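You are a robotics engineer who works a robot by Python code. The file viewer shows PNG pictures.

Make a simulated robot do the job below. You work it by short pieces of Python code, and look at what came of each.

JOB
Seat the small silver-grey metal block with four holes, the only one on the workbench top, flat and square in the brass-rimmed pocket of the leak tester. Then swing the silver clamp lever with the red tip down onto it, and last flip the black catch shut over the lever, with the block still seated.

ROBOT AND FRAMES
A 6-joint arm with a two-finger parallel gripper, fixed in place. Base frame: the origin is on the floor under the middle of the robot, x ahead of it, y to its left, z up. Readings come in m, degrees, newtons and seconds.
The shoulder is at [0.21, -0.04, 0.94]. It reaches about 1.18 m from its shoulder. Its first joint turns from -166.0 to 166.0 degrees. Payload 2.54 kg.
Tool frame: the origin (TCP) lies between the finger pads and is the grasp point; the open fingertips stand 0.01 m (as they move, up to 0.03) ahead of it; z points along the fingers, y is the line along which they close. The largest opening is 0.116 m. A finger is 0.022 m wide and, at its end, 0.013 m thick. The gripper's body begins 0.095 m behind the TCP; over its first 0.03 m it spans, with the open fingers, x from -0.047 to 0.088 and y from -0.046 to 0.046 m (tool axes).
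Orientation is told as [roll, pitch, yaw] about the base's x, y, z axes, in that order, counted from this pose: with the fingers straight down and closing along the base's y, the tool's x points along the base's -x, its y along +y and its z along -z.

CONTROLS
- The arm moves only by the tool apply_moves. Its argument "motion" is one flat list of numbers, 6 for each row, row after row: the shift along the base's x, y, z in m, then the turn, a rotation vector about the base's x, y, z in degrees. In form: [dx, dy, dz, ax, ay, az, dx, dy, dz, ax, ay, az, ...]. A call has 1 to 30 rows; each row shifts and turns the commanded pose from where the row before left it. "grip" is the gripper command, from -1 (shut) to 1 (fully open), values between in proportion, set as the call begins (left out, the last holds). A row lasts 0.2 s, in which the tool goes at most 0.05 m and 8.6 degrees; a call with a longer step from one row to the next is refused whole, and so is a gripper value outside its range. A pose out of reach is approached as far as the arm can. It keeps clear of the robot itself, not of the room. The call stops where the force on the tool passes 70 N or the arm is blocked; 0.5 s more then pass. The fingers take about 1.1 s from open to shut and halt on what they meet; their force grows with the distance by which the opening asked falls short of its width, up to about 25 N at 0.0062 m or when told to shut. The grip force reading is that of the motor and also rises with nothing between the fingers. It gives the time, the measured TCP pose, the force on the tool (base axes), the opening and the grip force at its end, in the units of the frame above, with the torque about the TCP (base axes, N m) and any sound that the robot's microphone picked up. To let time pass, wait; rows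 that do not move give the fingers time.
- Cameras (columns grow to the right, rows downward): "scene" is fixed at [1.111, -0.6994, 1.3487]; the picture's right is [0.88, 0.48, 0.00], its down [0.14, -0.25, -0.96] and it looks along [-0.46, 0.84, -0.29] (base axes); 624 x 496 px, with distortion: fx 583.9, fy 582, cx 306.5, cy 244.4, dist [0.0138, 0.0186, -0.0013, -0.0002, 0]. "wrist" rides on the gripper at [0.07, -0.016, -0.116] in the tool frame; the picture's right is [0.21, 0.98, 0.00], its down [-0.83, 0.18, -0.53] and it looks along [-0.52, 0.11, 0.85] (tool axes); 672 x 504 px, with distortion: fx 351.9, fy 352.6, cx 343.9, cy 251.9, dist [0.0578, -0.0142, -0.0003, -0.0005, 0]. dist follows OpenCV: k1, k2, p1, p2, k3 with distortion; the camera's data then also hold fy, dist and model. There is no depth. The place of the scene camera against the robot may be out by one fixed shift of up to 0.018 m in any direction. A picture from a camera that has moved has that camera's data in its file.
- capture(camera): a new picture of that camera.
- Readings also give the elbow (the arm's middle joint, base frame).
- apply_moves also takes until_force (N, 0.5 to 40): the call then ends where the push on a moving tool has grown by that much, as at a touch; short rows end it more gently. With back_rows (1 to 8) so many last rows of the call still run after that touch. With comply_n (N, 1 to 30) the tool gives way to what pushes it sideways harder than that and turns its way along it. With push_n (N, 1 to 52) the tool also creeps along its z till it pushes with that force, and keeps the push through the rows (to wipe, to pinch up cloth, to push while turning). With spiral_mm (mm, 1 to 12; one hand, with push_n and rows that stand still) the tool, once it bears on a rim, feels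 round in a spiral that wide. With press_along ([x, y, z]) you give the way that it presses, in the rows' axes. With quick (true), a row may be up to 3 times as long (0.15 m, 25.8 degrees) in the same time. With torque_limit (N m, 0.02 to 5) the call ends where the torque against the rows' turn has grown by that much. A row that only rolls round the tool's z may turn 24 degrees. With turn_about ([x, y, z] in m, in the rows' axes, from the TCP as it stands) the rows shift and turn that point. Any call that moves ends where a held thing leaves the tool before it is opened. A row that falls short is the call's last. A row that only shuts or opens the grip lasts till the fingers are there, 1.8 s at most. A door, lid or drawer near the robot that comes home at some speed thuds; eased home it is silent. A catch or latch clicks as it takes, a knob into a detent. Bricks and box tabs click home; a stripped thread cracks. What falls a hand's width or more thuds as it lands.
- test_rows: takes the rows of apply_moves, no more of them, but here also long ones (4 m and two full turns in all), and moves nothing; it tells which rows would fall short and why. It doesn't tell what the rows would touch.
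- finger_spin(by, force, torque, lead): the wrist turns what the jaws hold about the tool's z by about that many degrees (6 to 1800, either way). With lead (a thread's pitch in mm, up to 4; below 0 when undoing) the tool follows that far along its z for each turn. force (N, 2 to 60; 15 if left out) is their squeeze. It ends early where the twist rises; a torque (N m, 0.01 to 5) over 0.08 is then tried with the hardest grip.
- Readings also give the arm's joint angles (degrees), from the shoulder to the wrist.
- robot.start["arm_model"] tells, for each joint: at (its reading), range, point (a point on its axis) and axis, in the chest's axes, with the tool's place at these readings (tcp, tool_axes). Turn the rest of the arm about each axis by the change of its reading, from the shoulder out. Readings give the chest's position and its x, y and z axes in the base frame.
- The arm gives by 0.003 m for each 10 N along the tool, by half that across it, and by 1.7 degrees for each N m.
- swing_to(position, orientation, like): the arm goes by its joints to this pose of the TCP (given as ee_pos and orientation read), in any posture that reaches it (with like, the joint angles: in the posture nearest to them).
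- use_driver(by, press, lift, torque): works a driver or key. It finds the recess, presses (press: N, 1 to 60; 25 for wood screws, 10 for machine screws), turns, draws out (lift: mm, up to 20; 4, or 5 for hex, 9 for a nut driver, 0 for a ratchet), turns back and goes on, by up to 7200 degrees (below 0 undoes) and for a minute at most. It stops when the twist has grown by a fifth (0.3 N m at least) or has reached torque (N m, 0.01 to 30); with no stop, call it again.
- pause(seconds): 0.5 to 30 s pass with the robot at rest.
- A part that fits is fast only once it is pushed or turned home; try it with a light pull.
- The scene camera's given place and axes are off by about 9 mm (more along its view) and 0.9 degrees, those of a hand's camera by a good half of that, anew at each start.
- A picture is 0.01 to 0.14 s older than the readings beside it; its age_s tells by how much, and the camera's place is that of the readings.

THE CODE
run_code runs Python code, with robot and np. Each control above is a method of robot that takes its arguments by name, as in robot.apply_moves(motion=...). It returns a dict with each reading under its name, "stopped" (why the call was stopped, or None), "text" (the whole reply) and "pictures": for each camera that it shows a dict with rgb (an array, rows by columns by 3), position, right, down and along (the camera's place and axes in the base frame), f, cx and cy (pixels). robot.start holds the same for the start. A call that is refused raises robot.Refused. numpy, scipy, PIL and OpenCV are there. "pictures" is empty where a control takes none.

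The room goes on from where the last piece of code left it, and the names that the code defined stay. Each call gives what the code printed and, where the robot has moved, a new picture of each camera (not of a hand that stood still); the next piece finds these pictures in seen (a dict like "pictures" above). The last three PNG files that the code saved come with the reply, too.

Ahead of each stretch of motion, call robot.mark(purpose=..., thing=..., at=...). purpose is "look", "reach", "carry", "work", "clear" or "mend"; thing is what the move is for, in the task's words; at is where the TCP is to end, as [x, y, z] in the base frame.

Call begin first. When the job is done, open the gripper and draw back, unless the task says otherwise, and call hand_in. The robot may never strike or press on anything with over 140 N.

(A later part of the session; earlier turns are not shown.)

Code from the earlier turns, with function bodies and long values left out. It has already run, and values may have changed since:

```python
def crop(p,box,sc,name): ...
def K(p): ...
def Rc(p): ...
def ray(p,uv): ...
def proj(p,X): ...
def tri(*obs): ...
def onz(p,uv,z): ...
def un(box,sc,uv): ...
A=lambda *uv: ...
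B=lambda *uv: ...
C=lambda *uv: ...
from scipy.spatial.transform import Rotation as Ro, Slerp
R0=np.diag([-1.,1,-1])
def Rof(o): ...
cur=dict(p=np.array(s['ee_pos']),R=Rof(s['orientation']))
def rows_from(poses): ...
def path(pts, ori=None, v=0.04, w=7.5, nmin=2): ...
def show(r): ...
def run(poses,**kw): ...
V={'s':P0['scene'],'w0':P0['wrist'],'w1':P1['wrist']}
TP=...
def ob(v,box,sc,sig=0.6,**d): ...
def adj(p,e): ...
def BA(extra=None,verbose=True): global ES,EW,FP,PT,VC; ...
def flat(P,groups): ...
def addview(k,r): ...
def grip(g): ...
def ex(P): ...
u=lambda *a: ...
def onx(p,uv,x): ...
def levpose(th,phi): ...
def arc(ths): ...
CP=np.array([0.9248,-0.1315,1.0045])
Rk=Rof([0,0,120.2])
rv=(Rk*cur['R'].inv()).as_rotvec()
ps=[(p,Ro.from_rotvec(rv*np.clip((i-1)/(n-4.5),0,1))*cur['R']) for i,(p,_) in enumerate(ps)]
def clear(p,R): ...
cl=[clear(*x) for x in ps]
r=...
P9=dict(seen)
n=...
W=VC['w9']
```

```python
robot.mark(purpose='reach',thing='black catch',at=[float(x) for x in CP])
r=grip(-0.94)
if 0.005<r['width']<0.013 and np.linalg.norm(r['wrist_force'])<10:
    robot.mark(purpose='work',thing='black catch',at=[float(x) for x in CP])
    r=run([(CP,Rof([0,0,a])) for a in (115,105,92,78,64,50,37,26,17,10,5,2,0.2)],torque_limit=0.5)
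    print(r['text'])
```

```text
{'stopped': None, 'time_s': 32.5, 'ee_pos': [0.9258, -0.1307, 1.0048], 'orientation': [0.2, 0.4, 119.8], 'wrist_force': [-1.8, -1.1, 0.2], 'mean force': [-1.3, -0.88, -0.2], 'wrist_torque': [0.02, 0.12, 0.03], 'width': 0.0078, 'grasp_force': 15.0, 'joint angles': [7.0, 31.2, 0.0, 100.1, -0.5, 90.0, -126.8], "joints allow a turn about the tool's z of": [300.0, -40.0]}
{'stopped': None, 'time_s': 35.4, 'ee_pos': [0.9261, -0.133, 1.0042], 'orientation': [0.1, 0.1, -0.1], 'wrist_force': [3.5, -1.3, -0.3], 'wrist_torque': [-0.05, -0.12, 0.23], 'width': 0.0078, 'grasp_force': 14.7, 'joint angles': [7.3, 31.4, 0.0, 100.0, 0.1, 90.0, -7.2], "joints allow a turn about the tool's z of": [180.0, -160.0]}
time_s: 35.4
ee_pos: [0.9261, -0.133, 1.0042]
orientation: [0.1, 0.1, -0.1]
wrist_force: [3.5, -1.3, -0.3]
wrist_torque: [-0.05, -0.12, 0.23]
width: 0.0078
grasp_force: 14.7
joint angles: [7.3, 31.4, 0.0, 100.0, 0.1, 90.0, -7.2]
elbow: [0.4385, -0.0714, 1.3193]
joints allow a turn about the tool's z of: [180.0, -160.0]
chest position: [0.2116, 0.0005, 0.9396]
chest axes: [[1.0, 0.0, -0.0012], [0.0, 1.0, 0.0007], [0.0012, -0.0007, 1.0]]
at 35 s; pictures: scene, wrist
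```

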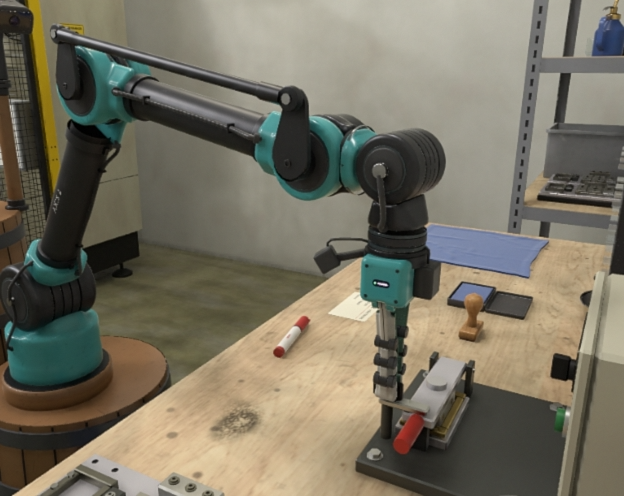

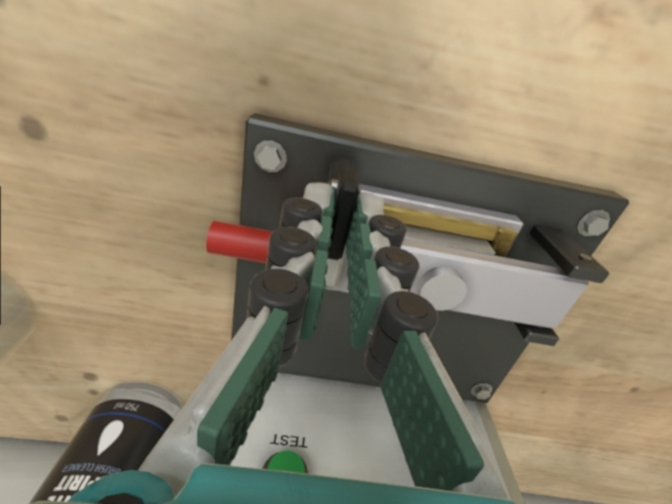

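```python
P10=dict(seen);W=adj(P10['wrist'],EW);S=VC['s']
crop(P10['scene'],(350,340,490,470),8,'a.png')
crop(P10['wrist'],(270,140,420,320),7,'b.png')
print(proj(W,[[0.9739,-0.1321-0.007,0.9685],[0.9739,-0.1321+0.007,0.9685]]),proj(S,[[0.9739,-0.1321-0.007,0.9685],[0.9739,-0.1321+0.007,0.9685]]))
```

```text
[[307.216  281.9817]
 [332.718  286.329 ]] [[425.8894 412.321 ]
 [429.5732 406.259 ]]
at 35 s; pictures: a.png, b.png
```

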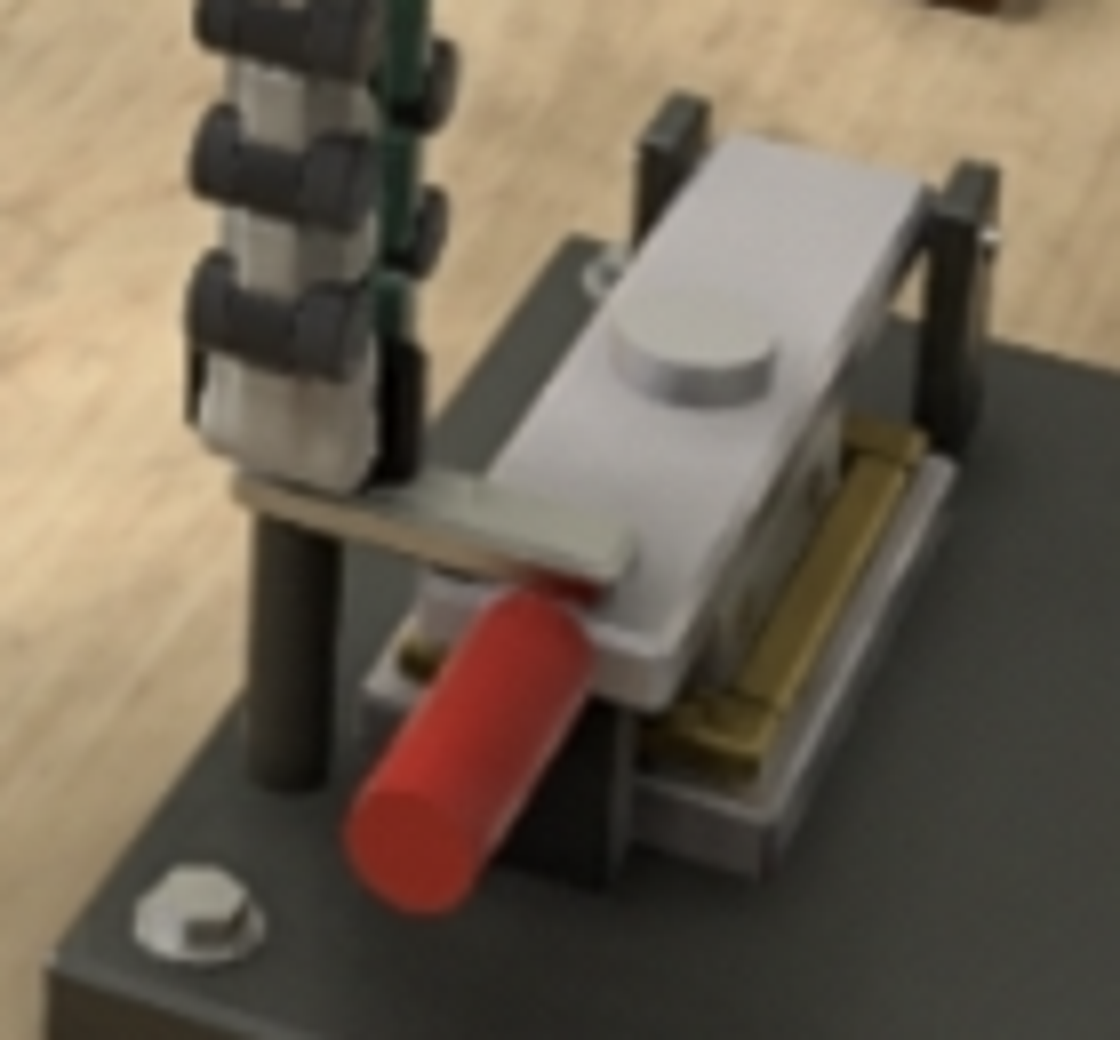

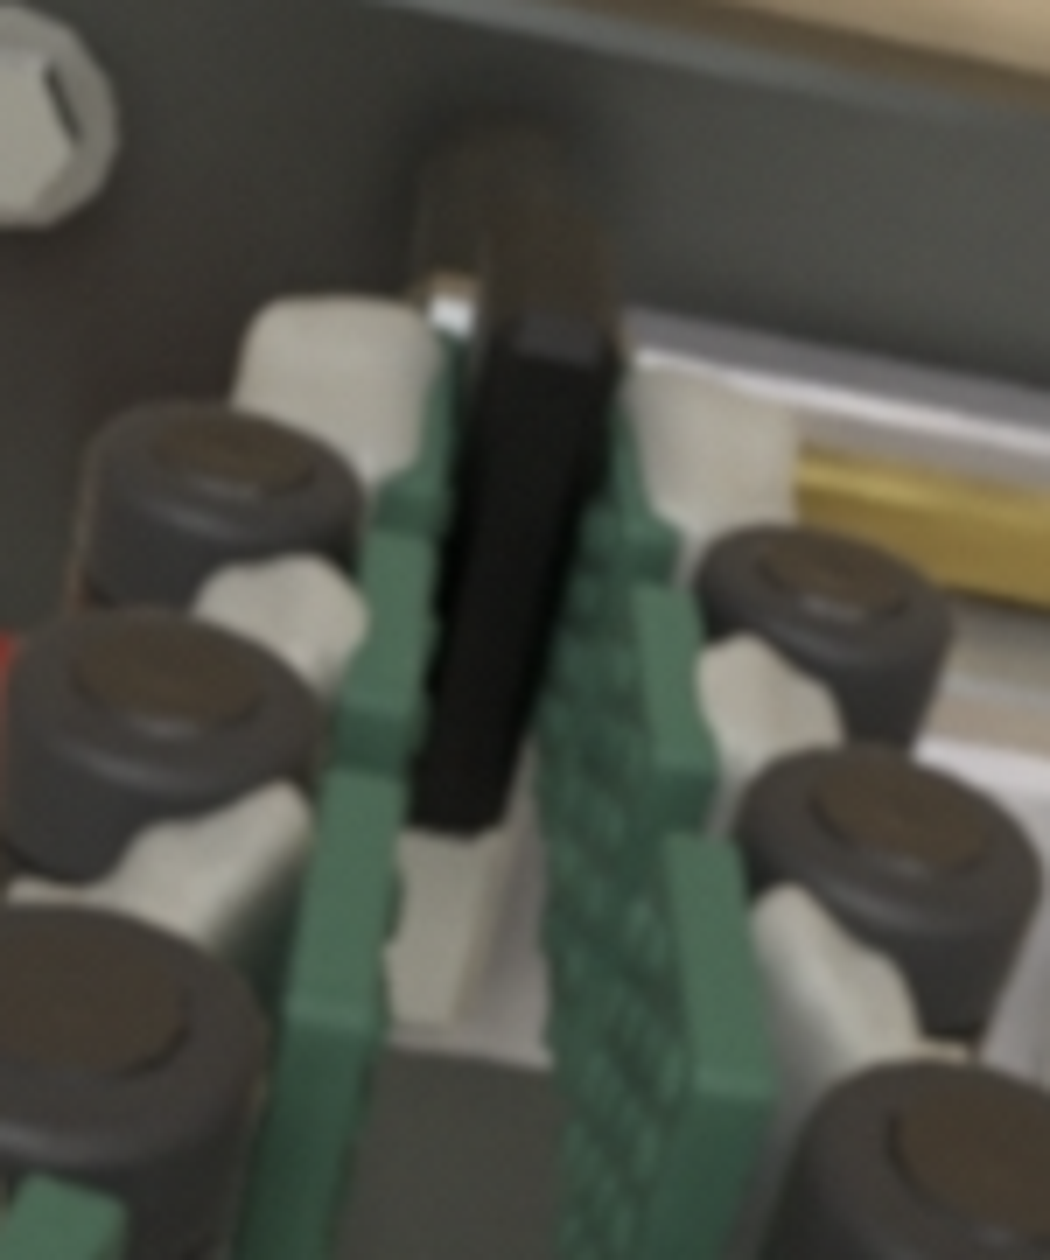

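```python
robot.mark(purpose='clear',thing='black catch',at=[0.83,-0.1315,1.15])
r=grip(-0.5)
r=run(path([(0.9248,-0.1315,1.12),(0.83,-0.1315,1.15)],[0,0,0],v=0.035),grip=1)
```

```text
{'stopped': None, 'time_s': 36.6, 'ee_pos': [0.9256, -0.1332, 1.0046], 'orientation': [0.1, 0.1, -0.2], 'wrist_force': [0.0, 0.3, -0.2], 'mean force': [0.69, 0.26, -0.12], 'wrist_torque': [0.0, 0.03, 0.01], 'width': 0.0287, 'grasp_force': 0.0, 'joint angles': [7.4, 31.4, 0.0, 99.9, 0.2, 90.1, -7.2], "joints allow a turn about the tool's z of": [180.0, -160.0]}
{'stopped': None, 'time_s': 38.4, 'ee_pos': [0.8302, -0.1286, 1.1504], 'orientation': [-0.1, 0.3, -0.1], 'wrist_force': [-0.8, -0.3, 0.6], 'wrist_torque': [-0.01, -0.04, 0.0], 'width': 0.116, 'grasp_force': 0.2, 'joint angles': [8.2, 17.4, 0.0, 85.5, -0.2, 90.3, -8.0], "joints allow a turn about the tool's z of": [180.0, -160.0]}
at 38 s; pictures: scene, wrist
```

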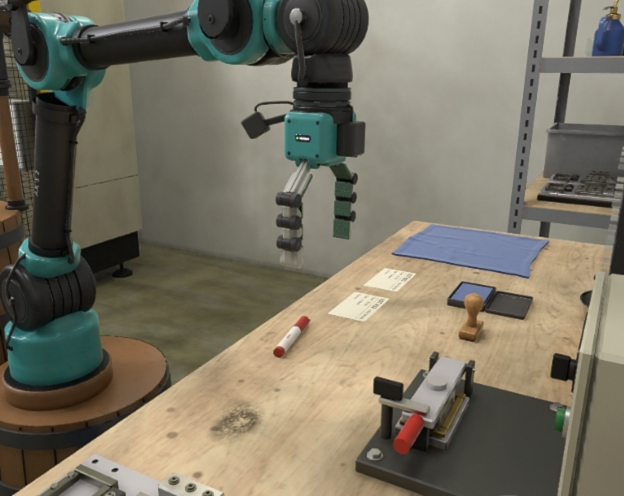

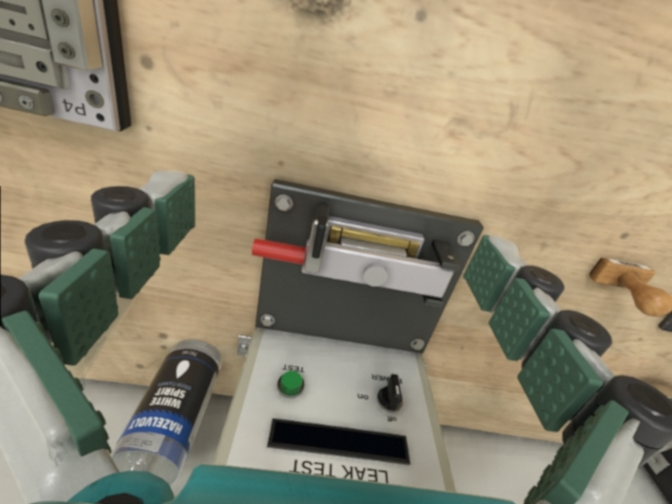

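```python
crop(seen['scene'],(350,340,490,470),8,'a.png')
crop(seen['wrist'],(230,120,510,320),4,'b.png')
```

```text
at 38 s; pictures: a.png, b.png
```

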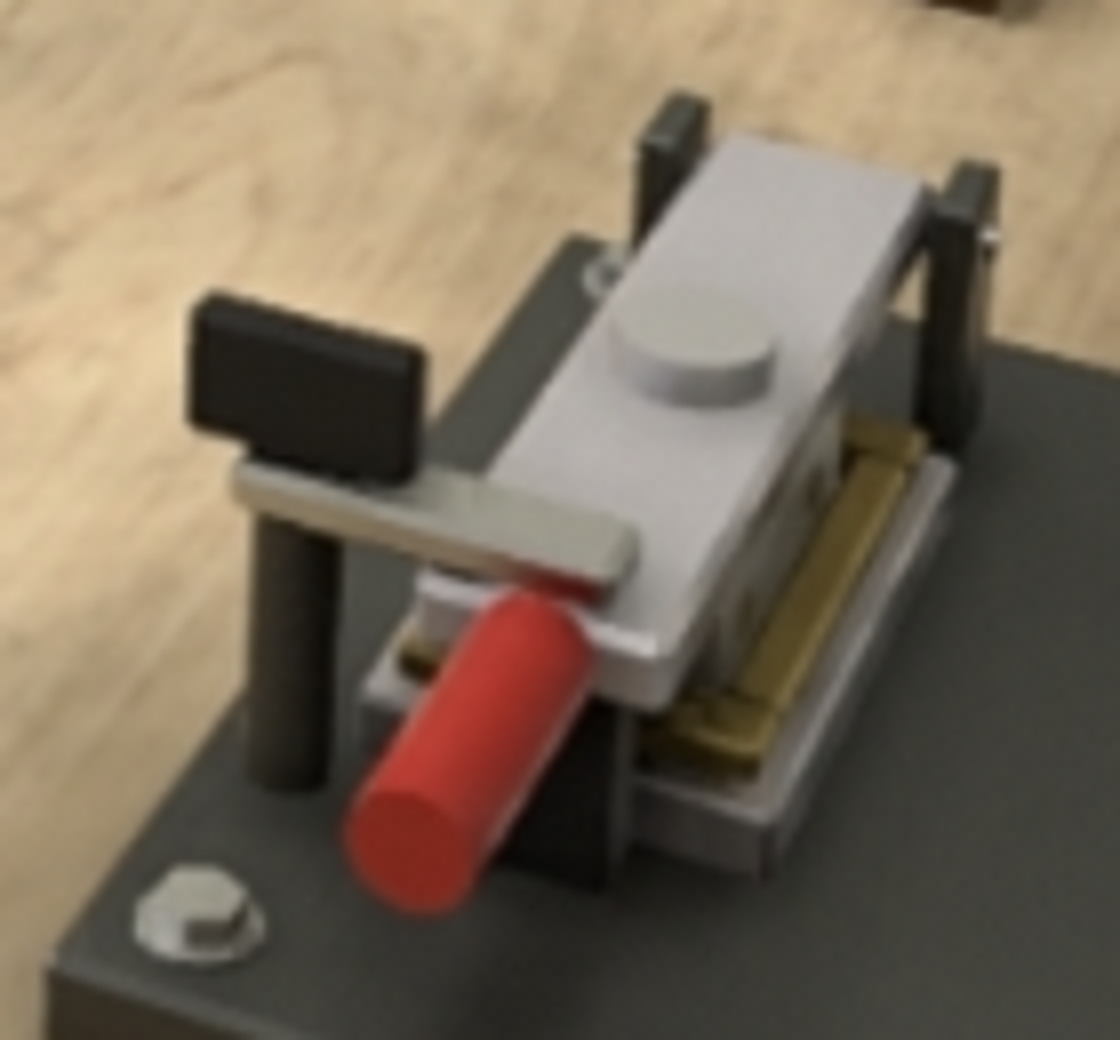

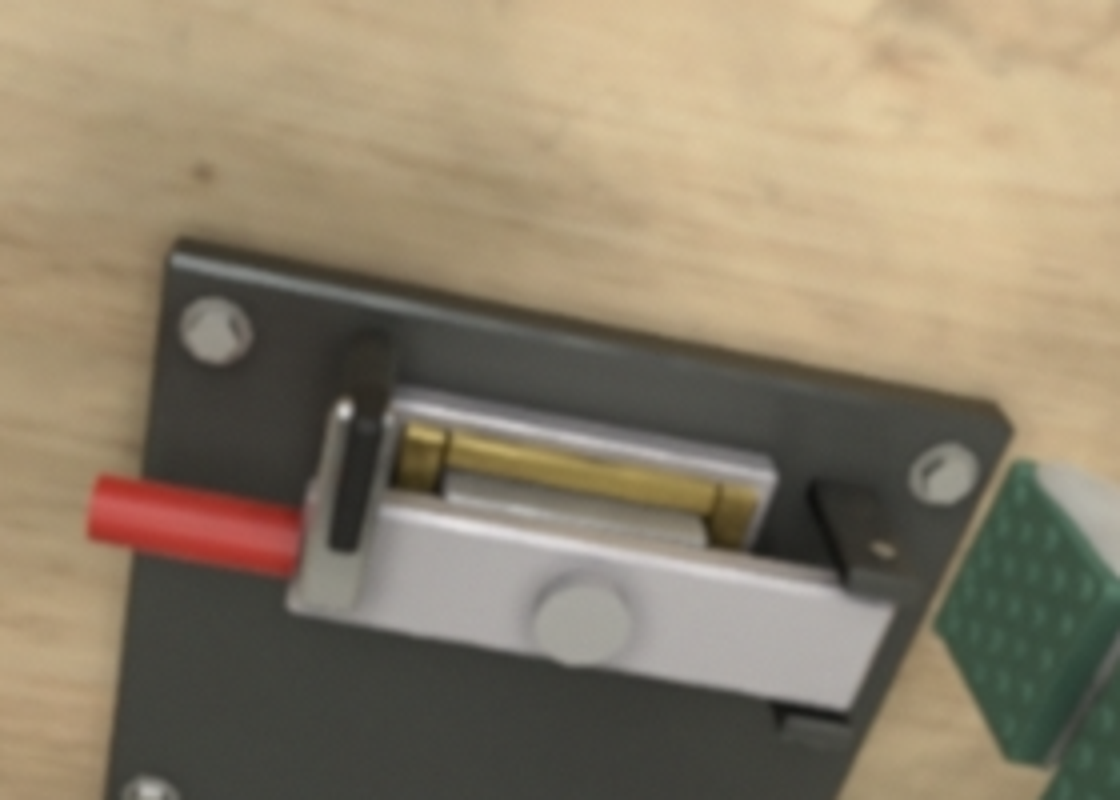

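Request:
hand_in()

```text
Handed in.
```

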